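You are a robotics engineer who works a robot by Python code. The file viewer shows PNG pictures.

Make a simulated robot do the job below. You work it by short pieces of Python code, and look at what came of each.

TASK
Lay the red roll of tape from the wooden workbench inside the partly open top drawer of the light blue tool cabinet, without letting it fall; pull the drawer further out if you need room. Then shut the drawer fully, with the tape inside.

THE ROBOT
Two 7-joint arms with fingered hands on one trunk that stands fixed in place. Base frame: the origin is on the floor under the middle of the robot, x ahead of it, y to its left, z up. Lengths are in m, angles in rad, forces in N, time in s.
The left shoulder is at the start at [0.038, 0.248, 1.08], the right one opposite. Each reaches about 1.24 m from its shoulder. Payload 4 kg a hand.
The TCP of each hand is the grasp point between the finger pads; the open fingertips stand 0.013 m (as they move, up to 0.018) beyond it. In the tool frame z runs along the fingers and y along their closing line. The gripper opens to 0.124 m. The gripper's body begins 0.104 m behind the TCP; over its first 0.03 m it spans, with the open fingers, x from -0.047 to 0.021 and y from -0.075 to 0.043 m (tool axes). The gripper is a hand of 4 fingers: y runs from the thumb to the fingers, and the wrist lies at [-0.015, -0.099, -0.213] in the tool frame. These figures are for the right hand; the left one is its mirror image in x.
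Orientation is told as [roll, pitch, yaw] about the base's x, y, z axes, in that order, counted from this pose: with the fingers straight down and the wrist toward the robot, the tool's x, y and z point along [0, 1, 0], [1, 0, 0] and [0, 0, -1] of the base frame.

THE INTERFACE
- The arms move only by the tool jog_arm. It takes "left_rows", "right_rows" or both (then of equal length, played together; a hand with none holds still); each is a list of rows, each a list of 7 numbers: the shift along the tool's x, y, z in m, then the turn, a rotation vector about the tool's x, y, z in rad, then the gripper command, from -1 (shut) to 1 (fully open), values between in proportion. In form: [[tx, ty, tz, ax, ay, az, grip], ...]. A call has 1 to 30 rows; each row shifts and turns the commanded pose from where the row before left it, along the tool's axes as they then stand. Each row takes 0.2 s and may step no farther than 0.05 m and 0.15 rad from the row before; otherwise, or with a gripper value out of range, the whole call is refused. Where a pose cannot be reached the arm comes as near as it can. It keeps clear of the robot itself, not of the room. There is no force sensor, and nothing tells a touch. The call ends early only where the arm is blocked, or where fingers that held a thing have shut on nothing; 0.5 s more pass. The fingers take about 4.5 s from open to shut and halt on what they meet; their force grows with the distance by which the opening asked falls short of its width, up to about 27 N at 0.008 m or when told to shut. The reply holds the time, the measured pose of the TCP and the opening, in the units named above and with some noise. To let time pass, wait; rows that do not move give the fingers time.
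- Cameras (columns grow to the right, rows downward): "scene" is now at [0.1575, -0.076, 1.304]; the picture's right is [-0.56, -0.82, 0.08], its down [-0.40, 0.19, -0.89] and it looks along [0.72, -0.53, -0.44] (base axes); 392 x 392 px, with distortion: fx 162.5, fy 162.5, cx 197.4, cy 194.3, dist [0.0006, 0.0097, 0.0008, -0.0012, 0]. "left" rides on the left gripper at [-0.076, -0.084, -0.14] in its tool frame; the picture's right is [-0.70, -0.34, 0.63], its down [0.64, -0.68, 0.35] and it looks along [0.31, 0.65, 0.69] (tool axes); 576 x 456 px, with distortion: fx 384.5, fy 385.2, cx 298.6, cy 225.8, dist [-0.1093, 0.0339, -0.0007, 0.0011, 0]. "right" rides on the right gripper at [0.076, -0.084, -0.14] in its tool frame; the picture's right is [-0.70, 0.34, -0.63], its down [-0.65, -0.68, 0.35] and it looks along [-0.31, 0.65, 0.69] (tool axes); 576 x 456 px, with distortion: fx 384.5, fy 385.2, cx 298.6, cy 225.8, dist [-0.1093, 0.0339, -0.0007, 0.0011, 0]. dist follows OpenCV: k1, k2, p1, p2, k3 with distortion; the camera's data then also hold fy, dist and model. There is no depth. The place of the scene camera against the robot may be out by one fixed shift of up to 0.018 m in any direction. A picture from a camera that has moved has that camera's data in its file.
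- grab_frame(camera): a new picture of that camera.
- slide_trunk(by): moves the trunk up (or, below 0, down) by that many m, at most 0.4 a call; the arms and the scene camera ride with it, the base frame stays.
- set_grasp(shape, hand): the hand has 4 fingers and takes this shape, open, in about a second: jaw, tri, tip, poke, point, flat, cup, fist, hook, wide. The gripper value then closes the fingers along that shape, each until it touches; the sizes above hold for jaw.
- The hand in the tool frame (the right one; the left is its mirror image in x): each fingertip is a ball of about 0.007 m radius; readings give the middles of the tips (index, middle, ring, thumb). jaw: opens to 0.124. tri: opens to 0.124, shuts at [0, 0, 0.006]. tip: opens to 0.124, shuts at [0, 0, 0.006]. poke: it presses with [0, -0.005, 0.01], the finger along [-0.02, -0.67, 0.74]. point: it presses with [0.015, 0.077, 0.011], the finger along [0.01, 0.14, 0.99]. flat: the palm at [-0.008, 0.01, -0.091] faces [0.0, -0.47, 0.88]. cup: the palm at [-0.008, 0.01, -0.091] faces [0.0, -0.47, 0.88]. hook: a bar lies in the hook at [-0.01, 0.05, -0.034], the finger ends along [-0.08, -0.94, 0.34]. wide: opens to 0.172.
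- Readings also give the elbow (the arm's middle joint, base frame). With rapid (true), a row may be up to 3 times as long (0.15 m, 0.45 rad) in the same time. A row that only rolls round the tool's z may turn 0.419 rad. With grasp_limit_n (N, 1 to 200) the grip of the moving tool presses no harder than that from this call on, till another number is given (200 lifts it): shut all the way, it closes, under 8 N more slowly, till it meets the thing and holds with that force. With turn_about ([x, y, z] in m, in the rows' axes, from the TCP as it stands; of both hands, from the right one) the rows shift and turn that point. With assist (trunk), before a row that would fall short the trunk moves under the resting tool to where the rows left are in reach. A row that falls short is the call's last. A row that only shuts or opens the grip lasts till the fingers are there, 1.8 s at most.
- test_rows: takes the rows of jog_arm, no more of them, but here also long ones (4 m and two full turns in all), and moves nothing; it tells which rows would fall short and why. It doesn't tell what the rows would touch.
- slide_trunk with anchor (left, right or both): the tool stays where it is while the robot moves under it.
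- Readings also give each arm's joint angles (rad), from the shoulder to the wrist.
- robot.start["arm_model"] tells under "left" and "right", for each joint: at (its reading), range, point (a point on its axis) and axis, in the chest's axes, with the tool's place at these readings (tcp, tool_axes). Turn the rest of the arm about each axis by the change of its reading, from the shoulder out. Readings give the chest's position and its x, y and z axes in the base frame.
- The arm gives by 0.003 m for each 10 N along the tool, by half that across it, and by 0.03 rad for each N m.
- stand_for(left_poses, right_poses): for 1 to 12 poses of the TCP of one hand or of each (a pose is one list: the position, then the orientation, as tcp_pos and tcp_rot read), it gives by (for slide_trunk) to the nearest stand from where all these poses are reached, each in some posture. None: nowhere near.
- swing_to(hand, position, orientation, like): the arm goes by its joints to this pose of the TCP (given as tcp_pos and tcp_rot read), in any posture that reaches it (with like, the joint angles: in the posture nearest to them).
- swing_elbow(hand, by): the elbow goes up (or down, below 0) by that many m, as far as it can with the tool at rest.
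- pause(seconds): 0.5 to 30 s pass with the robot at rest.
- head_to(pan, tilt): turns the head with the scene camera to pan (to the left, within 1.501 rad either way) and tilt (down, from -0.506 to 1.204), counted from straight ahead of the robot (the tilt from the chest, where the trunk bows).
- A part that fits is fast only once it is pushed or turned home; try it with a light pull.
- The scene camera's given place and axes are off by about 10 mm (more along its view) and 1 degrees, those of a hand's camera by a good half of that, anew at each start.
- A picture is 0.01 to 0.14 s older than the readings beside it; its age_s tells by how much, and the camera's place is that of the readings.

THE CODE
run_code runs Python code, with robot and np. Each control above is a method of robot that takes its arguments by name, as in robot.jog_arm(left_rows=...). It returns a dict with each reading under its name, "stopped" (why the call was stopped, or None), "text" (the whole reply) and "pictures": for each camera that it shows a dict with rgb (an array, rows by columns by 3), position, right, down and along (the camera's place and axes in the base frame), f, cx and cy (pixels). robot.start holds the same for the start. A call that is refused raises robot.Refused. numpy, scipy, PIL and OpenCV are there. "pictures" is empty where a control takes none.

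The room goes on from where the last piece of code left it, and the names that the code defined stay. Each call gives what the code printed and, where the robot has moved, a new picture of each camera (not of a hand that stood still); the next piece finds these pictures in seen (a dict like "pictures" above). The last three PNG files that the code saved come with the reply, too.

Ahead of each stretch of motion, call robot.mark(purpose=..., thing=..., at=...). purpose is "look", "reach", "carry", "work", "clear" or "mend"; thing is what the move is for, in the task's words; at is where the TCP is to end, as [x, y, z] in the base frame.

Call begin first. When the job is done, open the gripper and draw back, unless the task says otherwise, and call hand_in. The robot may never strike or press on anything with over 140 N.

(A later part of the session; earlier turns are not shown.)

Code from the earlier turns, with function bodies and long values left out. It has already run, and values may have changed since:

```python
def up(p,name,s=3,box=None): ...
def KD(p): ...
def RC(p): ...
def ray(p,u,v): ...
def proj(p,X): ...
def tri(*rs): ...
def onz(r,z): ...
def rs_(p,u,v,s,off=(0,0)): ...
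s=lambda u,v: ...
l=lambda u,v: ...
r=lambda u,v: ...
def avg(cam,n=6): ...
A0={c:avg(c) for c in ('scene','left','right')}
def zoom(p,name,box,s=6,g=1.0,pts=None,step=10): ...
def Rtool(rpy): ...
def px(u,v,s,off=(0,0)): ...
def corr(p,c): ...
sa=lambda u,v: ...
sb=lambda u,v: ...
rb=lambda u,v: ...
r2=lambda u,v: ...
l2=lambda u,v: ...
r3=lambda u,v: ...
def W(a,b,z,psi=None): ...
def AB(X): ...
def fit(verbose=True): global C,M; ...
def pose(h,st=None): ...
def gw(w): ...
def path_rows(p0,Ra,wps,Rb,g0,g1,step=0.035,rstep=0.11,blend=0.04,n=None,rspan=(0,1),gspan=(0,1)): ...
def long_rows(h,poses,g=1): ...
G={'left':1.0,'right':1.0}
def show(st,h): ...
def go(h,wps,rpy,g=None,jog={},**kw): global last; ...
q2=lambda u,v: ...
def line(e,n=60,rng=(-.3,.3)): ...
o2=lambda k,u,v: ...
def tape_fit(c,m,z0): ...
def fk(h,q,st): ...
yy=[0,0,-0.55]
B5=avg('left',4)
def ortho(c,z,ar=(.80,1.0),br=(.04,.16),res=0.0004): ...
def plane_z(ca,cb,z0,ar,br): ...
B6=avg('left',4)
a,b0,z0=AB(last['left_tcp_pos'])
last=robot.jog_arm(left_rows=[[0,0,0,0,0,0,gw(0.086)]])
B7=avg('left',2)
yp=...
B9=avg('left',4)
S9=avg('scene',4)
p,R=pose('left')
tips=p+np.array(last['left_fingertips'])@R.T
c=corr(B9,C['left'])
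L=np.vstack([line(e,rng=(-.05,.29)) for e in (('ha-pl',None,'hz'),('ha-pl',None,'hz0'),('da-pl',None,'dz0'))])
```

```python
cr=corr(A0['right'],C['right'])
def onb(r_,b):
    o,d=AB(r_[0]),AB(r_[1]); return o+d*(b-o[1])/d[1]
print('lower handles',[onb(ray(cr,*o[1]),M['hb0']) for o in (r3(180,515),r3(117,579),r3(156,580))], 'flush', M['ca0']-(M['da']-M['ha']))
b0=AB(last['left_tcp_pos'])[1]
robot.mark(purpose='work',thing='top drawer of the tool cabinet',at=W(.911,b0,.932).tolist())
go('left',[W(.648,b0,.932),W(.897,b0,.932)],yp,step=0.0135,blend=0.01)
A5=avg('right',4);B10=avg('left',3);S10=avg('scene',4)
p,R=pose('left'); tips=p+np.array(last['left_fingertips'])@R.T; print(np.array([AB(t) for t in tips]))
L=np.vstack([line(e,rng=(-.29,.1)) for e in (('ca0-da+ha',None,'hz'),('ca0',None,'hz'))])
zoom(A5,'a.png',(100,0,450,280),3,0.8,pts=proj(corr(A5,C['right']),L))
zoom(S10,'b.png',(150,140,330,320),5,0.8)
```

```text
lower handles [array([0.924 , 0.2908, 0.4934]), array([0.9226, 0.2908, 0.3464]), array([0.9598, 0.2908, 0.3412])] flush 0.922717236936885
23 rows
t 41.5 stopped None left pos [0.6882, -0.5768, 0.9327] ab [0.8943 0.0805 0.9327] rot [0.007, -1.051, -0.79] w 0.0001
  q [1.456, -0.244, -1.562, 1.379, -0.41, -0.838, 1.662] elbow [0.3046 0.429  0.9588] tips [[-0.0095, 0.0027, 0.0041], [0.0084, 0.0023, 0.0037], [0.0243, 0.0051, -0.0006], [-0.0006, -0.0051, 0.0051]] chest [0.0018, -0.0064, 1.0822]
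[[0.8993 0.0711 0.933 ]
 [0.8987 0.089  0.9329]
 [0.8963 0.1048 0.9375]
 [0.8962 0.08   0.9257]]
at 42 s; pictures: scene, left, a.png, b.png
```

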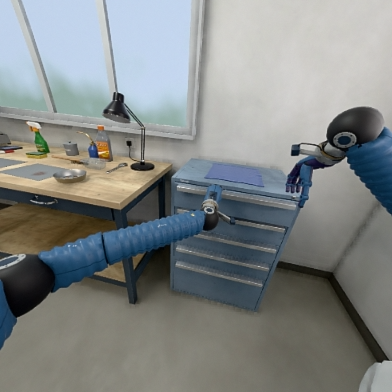

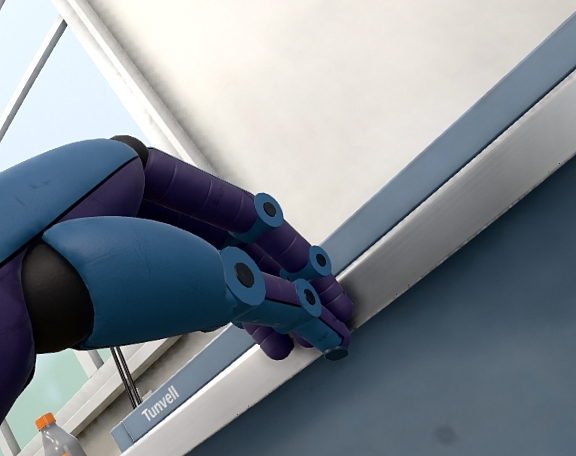

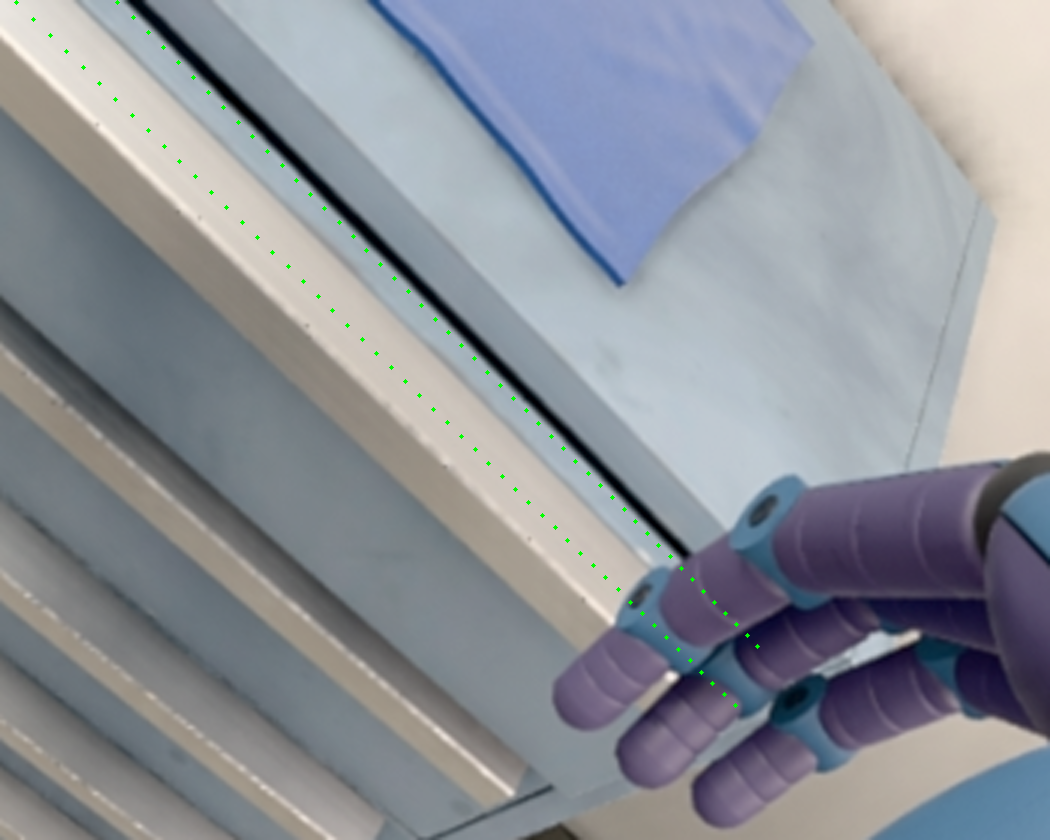

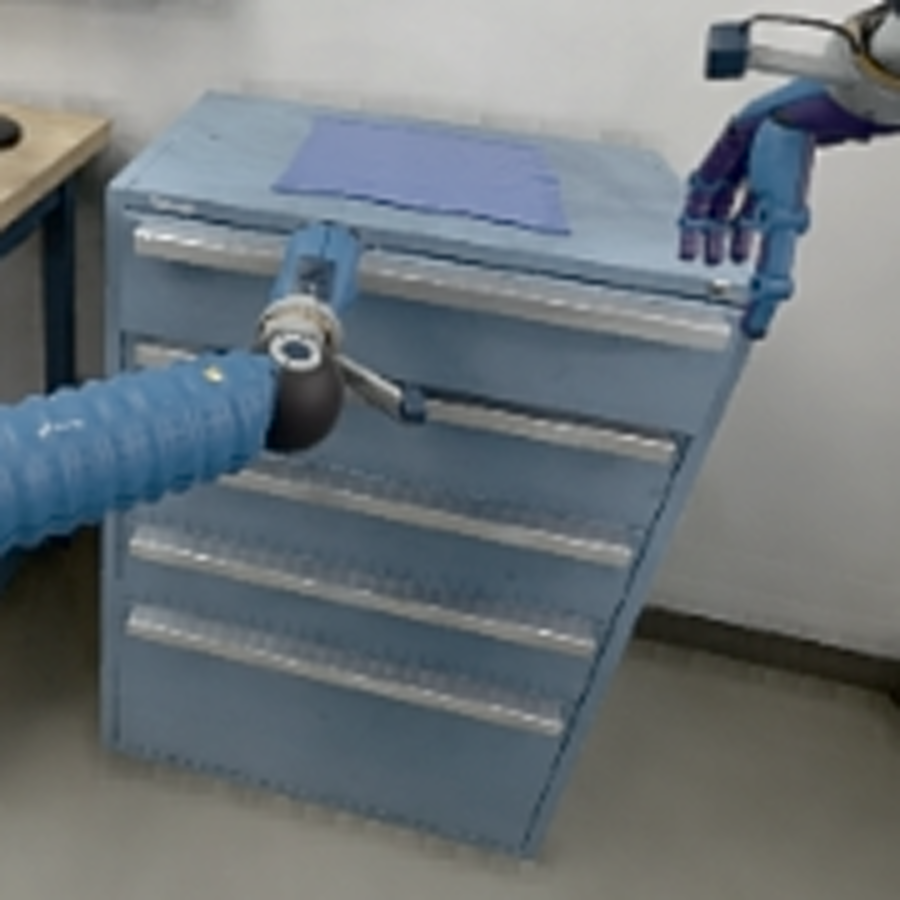

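```python
c=corr(A5,C['right'])
ah=AB(onz(ray(c,*px(305,322,3,(100,0))),M['hz']))[0]; af=AB(onz(ray(c,*px(300,220,3,(100,0))),M['hz']))[0]; ac=AB(onz(ray(c,*px(300,157,3,(100,0))),M['czl']))[0]
print(ah,af,ac)
rem=float(np.clip(ac-ah-(M['da']-M['ha']),0.012,0.019)); print('remaining',rem)
a,b0,z0=AB(last['left_tcp_pos'])
robot.mark(purpose='work',thing='top drawer of the tool cabinet',at=W(a+rem+.003,b0,z0).tolist())
go('left',[W(a+rem+.003,b0,z0)],yp,n=5)
A6=avg('right',4)
p,R=pose('left'); tips=p+np.array(last['left_fingertips'])@R.T; print(np.array([AB(t) for t in tips]))
zoom(A6,'a.png',(100,0,450,280),3,0.8,pts=proj(corr(A6,C['right']),L))
zoom(avg('scene',4),'b.png',(150,140,330,320),5,0.8)
```

```text
0.9096366385692866 0.9434602842013116 0.9599487906490156
remaining 0.01613917607446369
5 rows
t 43.1 stopped None left pos [0.7016, -0.5899, 0.933] ab [0.9131 0.0808 0.933 ] rot [0.005, -1.051, -0.79] w 0.0001
  q [1.454, -0.274, -1.55, 1.312, -0.421, -0.801, 1.67] elbow [0.3102 0.4137 0.956 ] tips [[-0.0089, 0.003, 0.006], [0.0084, 0.0023, 0.0037], [0.0243, 0.0051, -0.0006], [-0.0006, -0.0051, 0.0051]] chest [0.0016, -0.0065, 1.0822]
[[0.9198 0.0719 0.9326]
 [0.9174 0.0892 0.9332]
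 [0.915  0.1051 0.9378]
 [0.915  0.0802 0.926 ]]
at 43 s; pictures: scene, left, a.png, b.png
```

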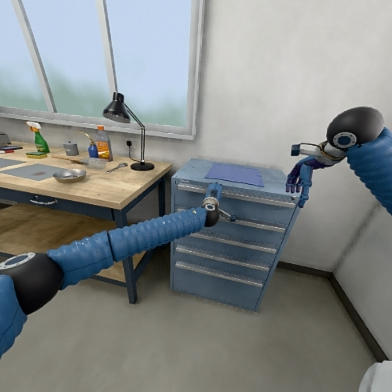

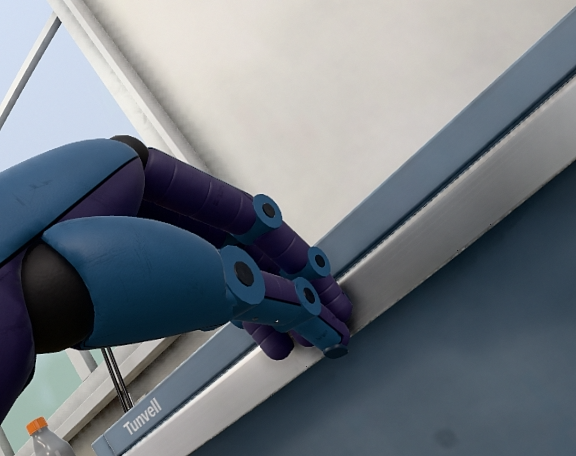

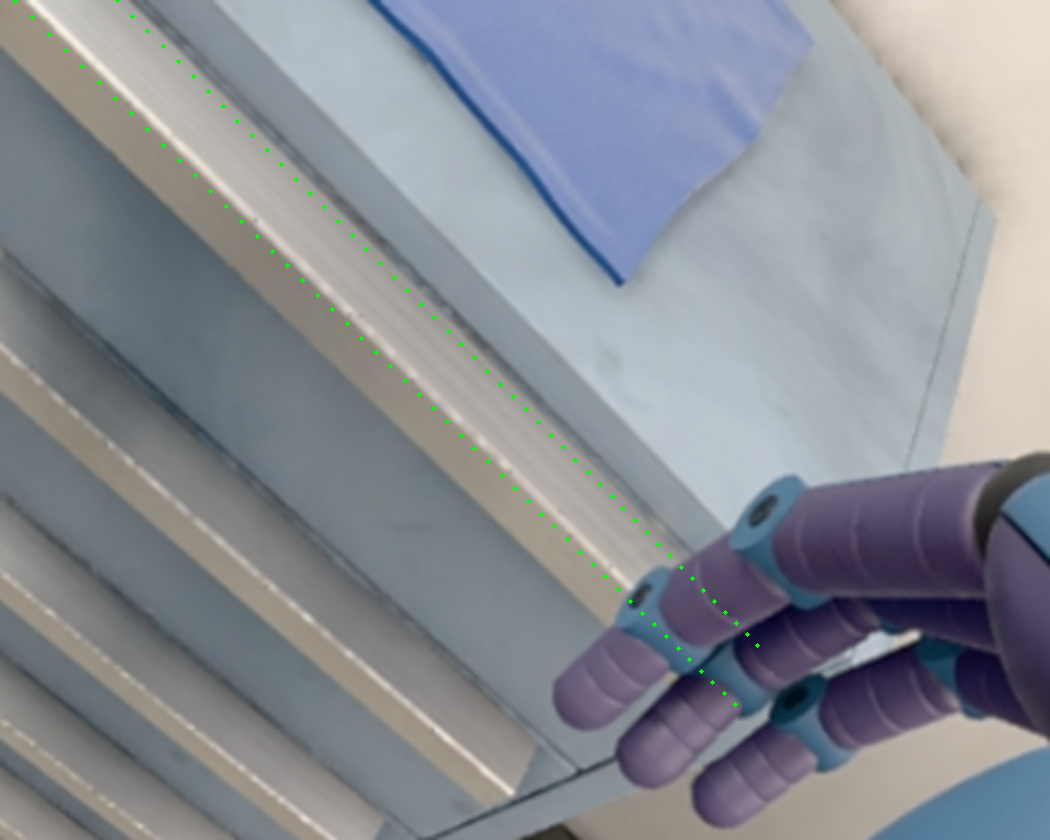

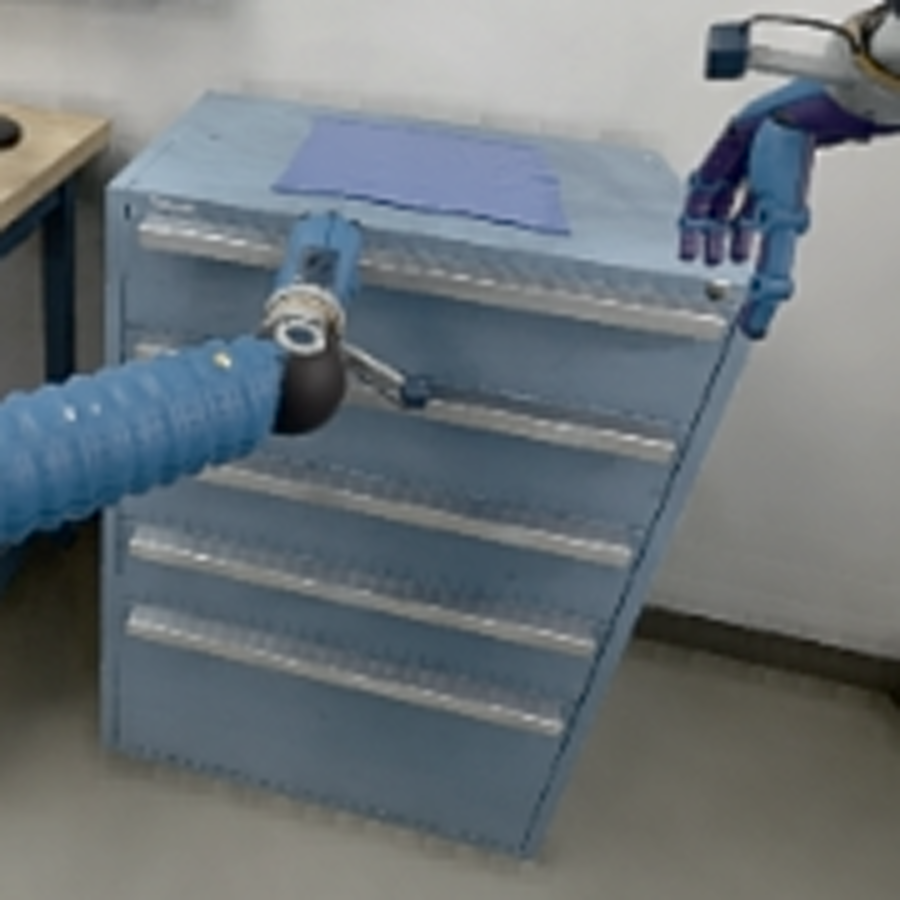

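```python
c=corr(A6,C['right'])
print(AB(onz(ray(c,*px(360,316,3,(100,0))),M['hz'])),AB(onz(ray(corr(A5,C['right']),*px(307,325,3,(100,0))),M['hz'])))
zoom(A6,'a.png',(200,190,330,340),6,0.8)
zoom(avg('left',4),'b.png',(60,330,260,456),5,0.7)
```

```text
[ 0.9299 -0.093   0.9426] [ 0.9093 -0.0829  0.9426]
at 43 s; pictures: a.png, b.png
```

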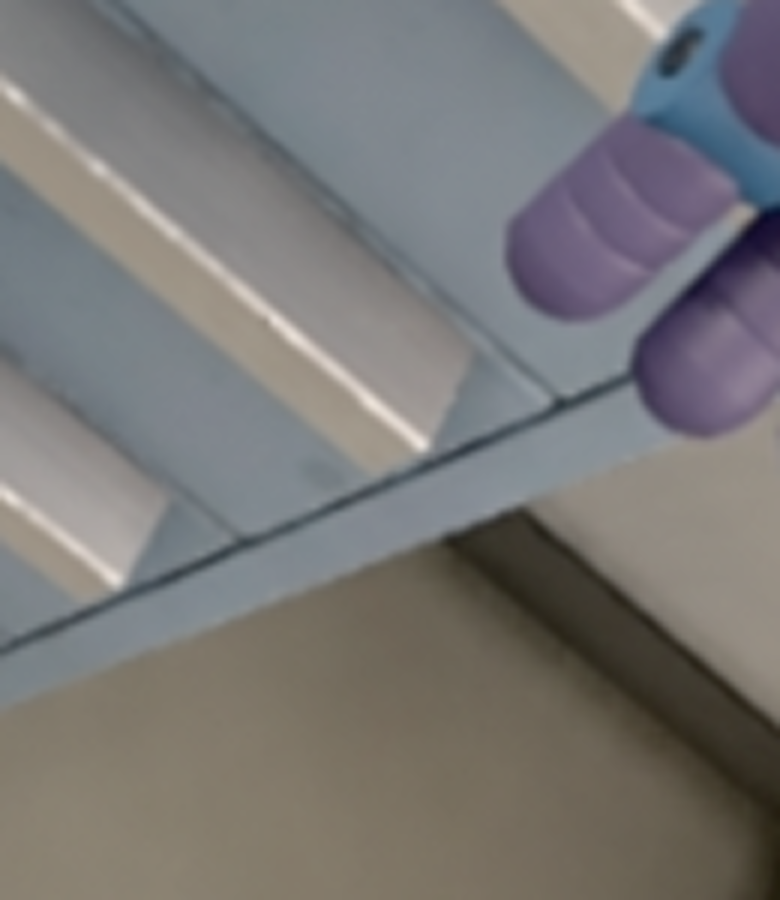

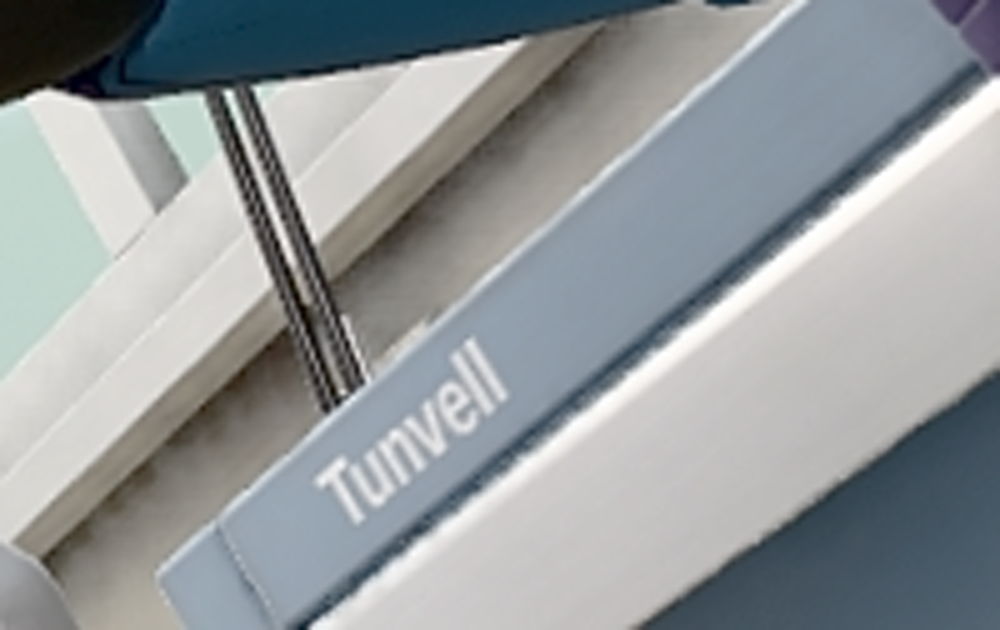

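```python
a,b0,z0=AB(last['left_tcp_pos'])
robot.mark(purpose='clear',thing='top drawer of the tool cabinet',at=W(.72,b0+.03,.98).tolist())
go('left',[W(.85,b0,z0),W(.72,b0+.03,.98)],yp,g=1,step=0.02,gspan=(0.08,0.45))
A7=avg('right',4)
zoom(A7,'a.png',(200,190,330,340),6,0.8)
SE=avg('scene',4)
zoom({'rgb':np.vstack([A0['scene']['rgb'][80:320,0:330],SE['rgb'][80:320,0:330]])},'b.png',(0,0,330,480),3,0.9)
```

```text
13 rows
t 46.2 stopped None left pos [0.588, -0.4329, 0.9811] ab [0.7217 0.1111 0.9811] rot [-0.012, -1.053, -0.772] w 0.1236
  q [1.489, 0.005, -1.552, 1.908, -0.305, -1.1, 1.55] elbow [0.2323 0.5401 0.9695] tips [[-0.008, 0.0689, 0.0051], [0.0093, 0.0693, 0.0048], [0.0256, 0.0697, 0.0012], [0.0009, -0.0694, 0.0016]] chest [0.0032, -0.0058, 1.0829]
at 46 s; pictures: scene, left, a.png, b.png
```

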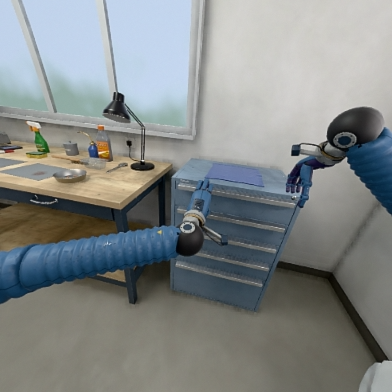

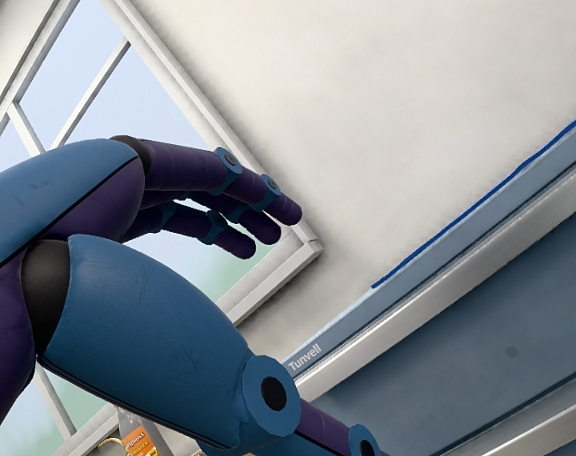

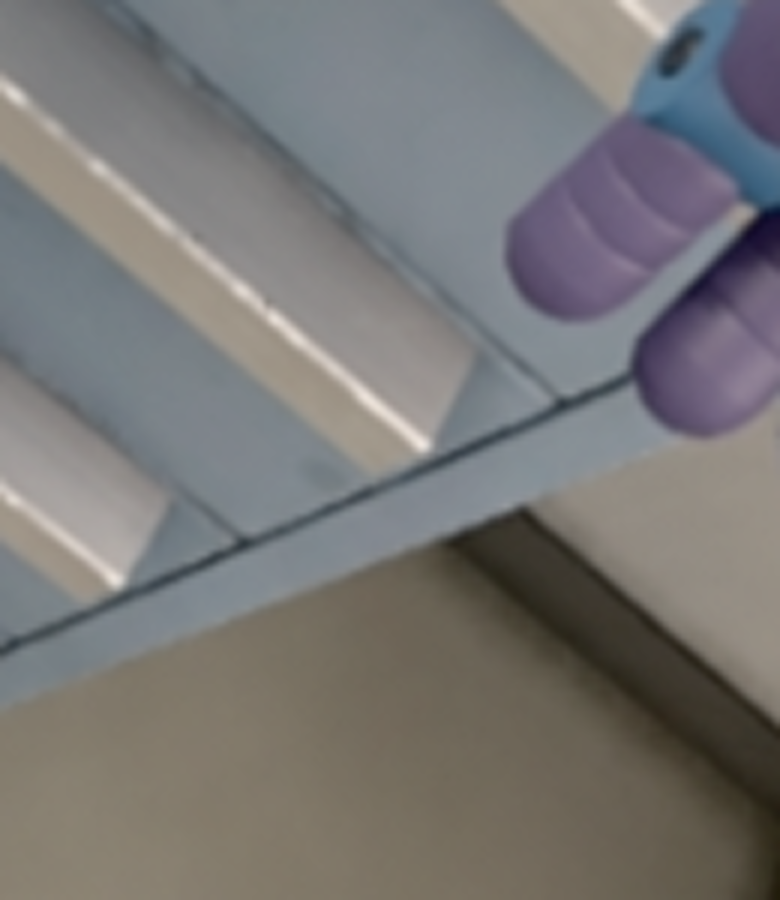

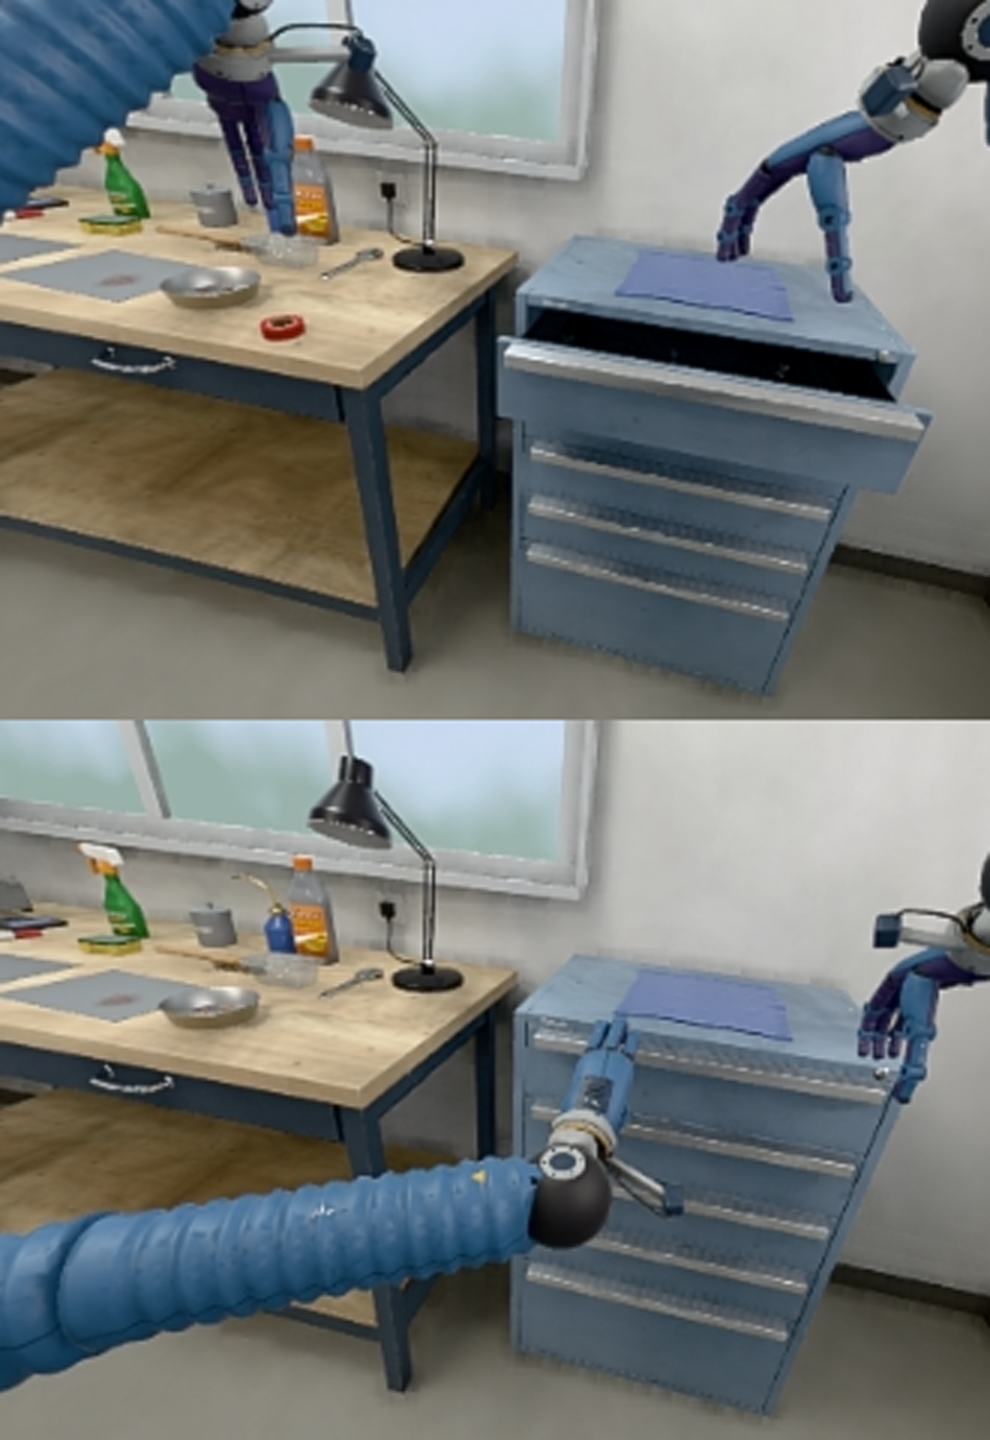

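Request:
hand_in()

```text
Handed in.
```

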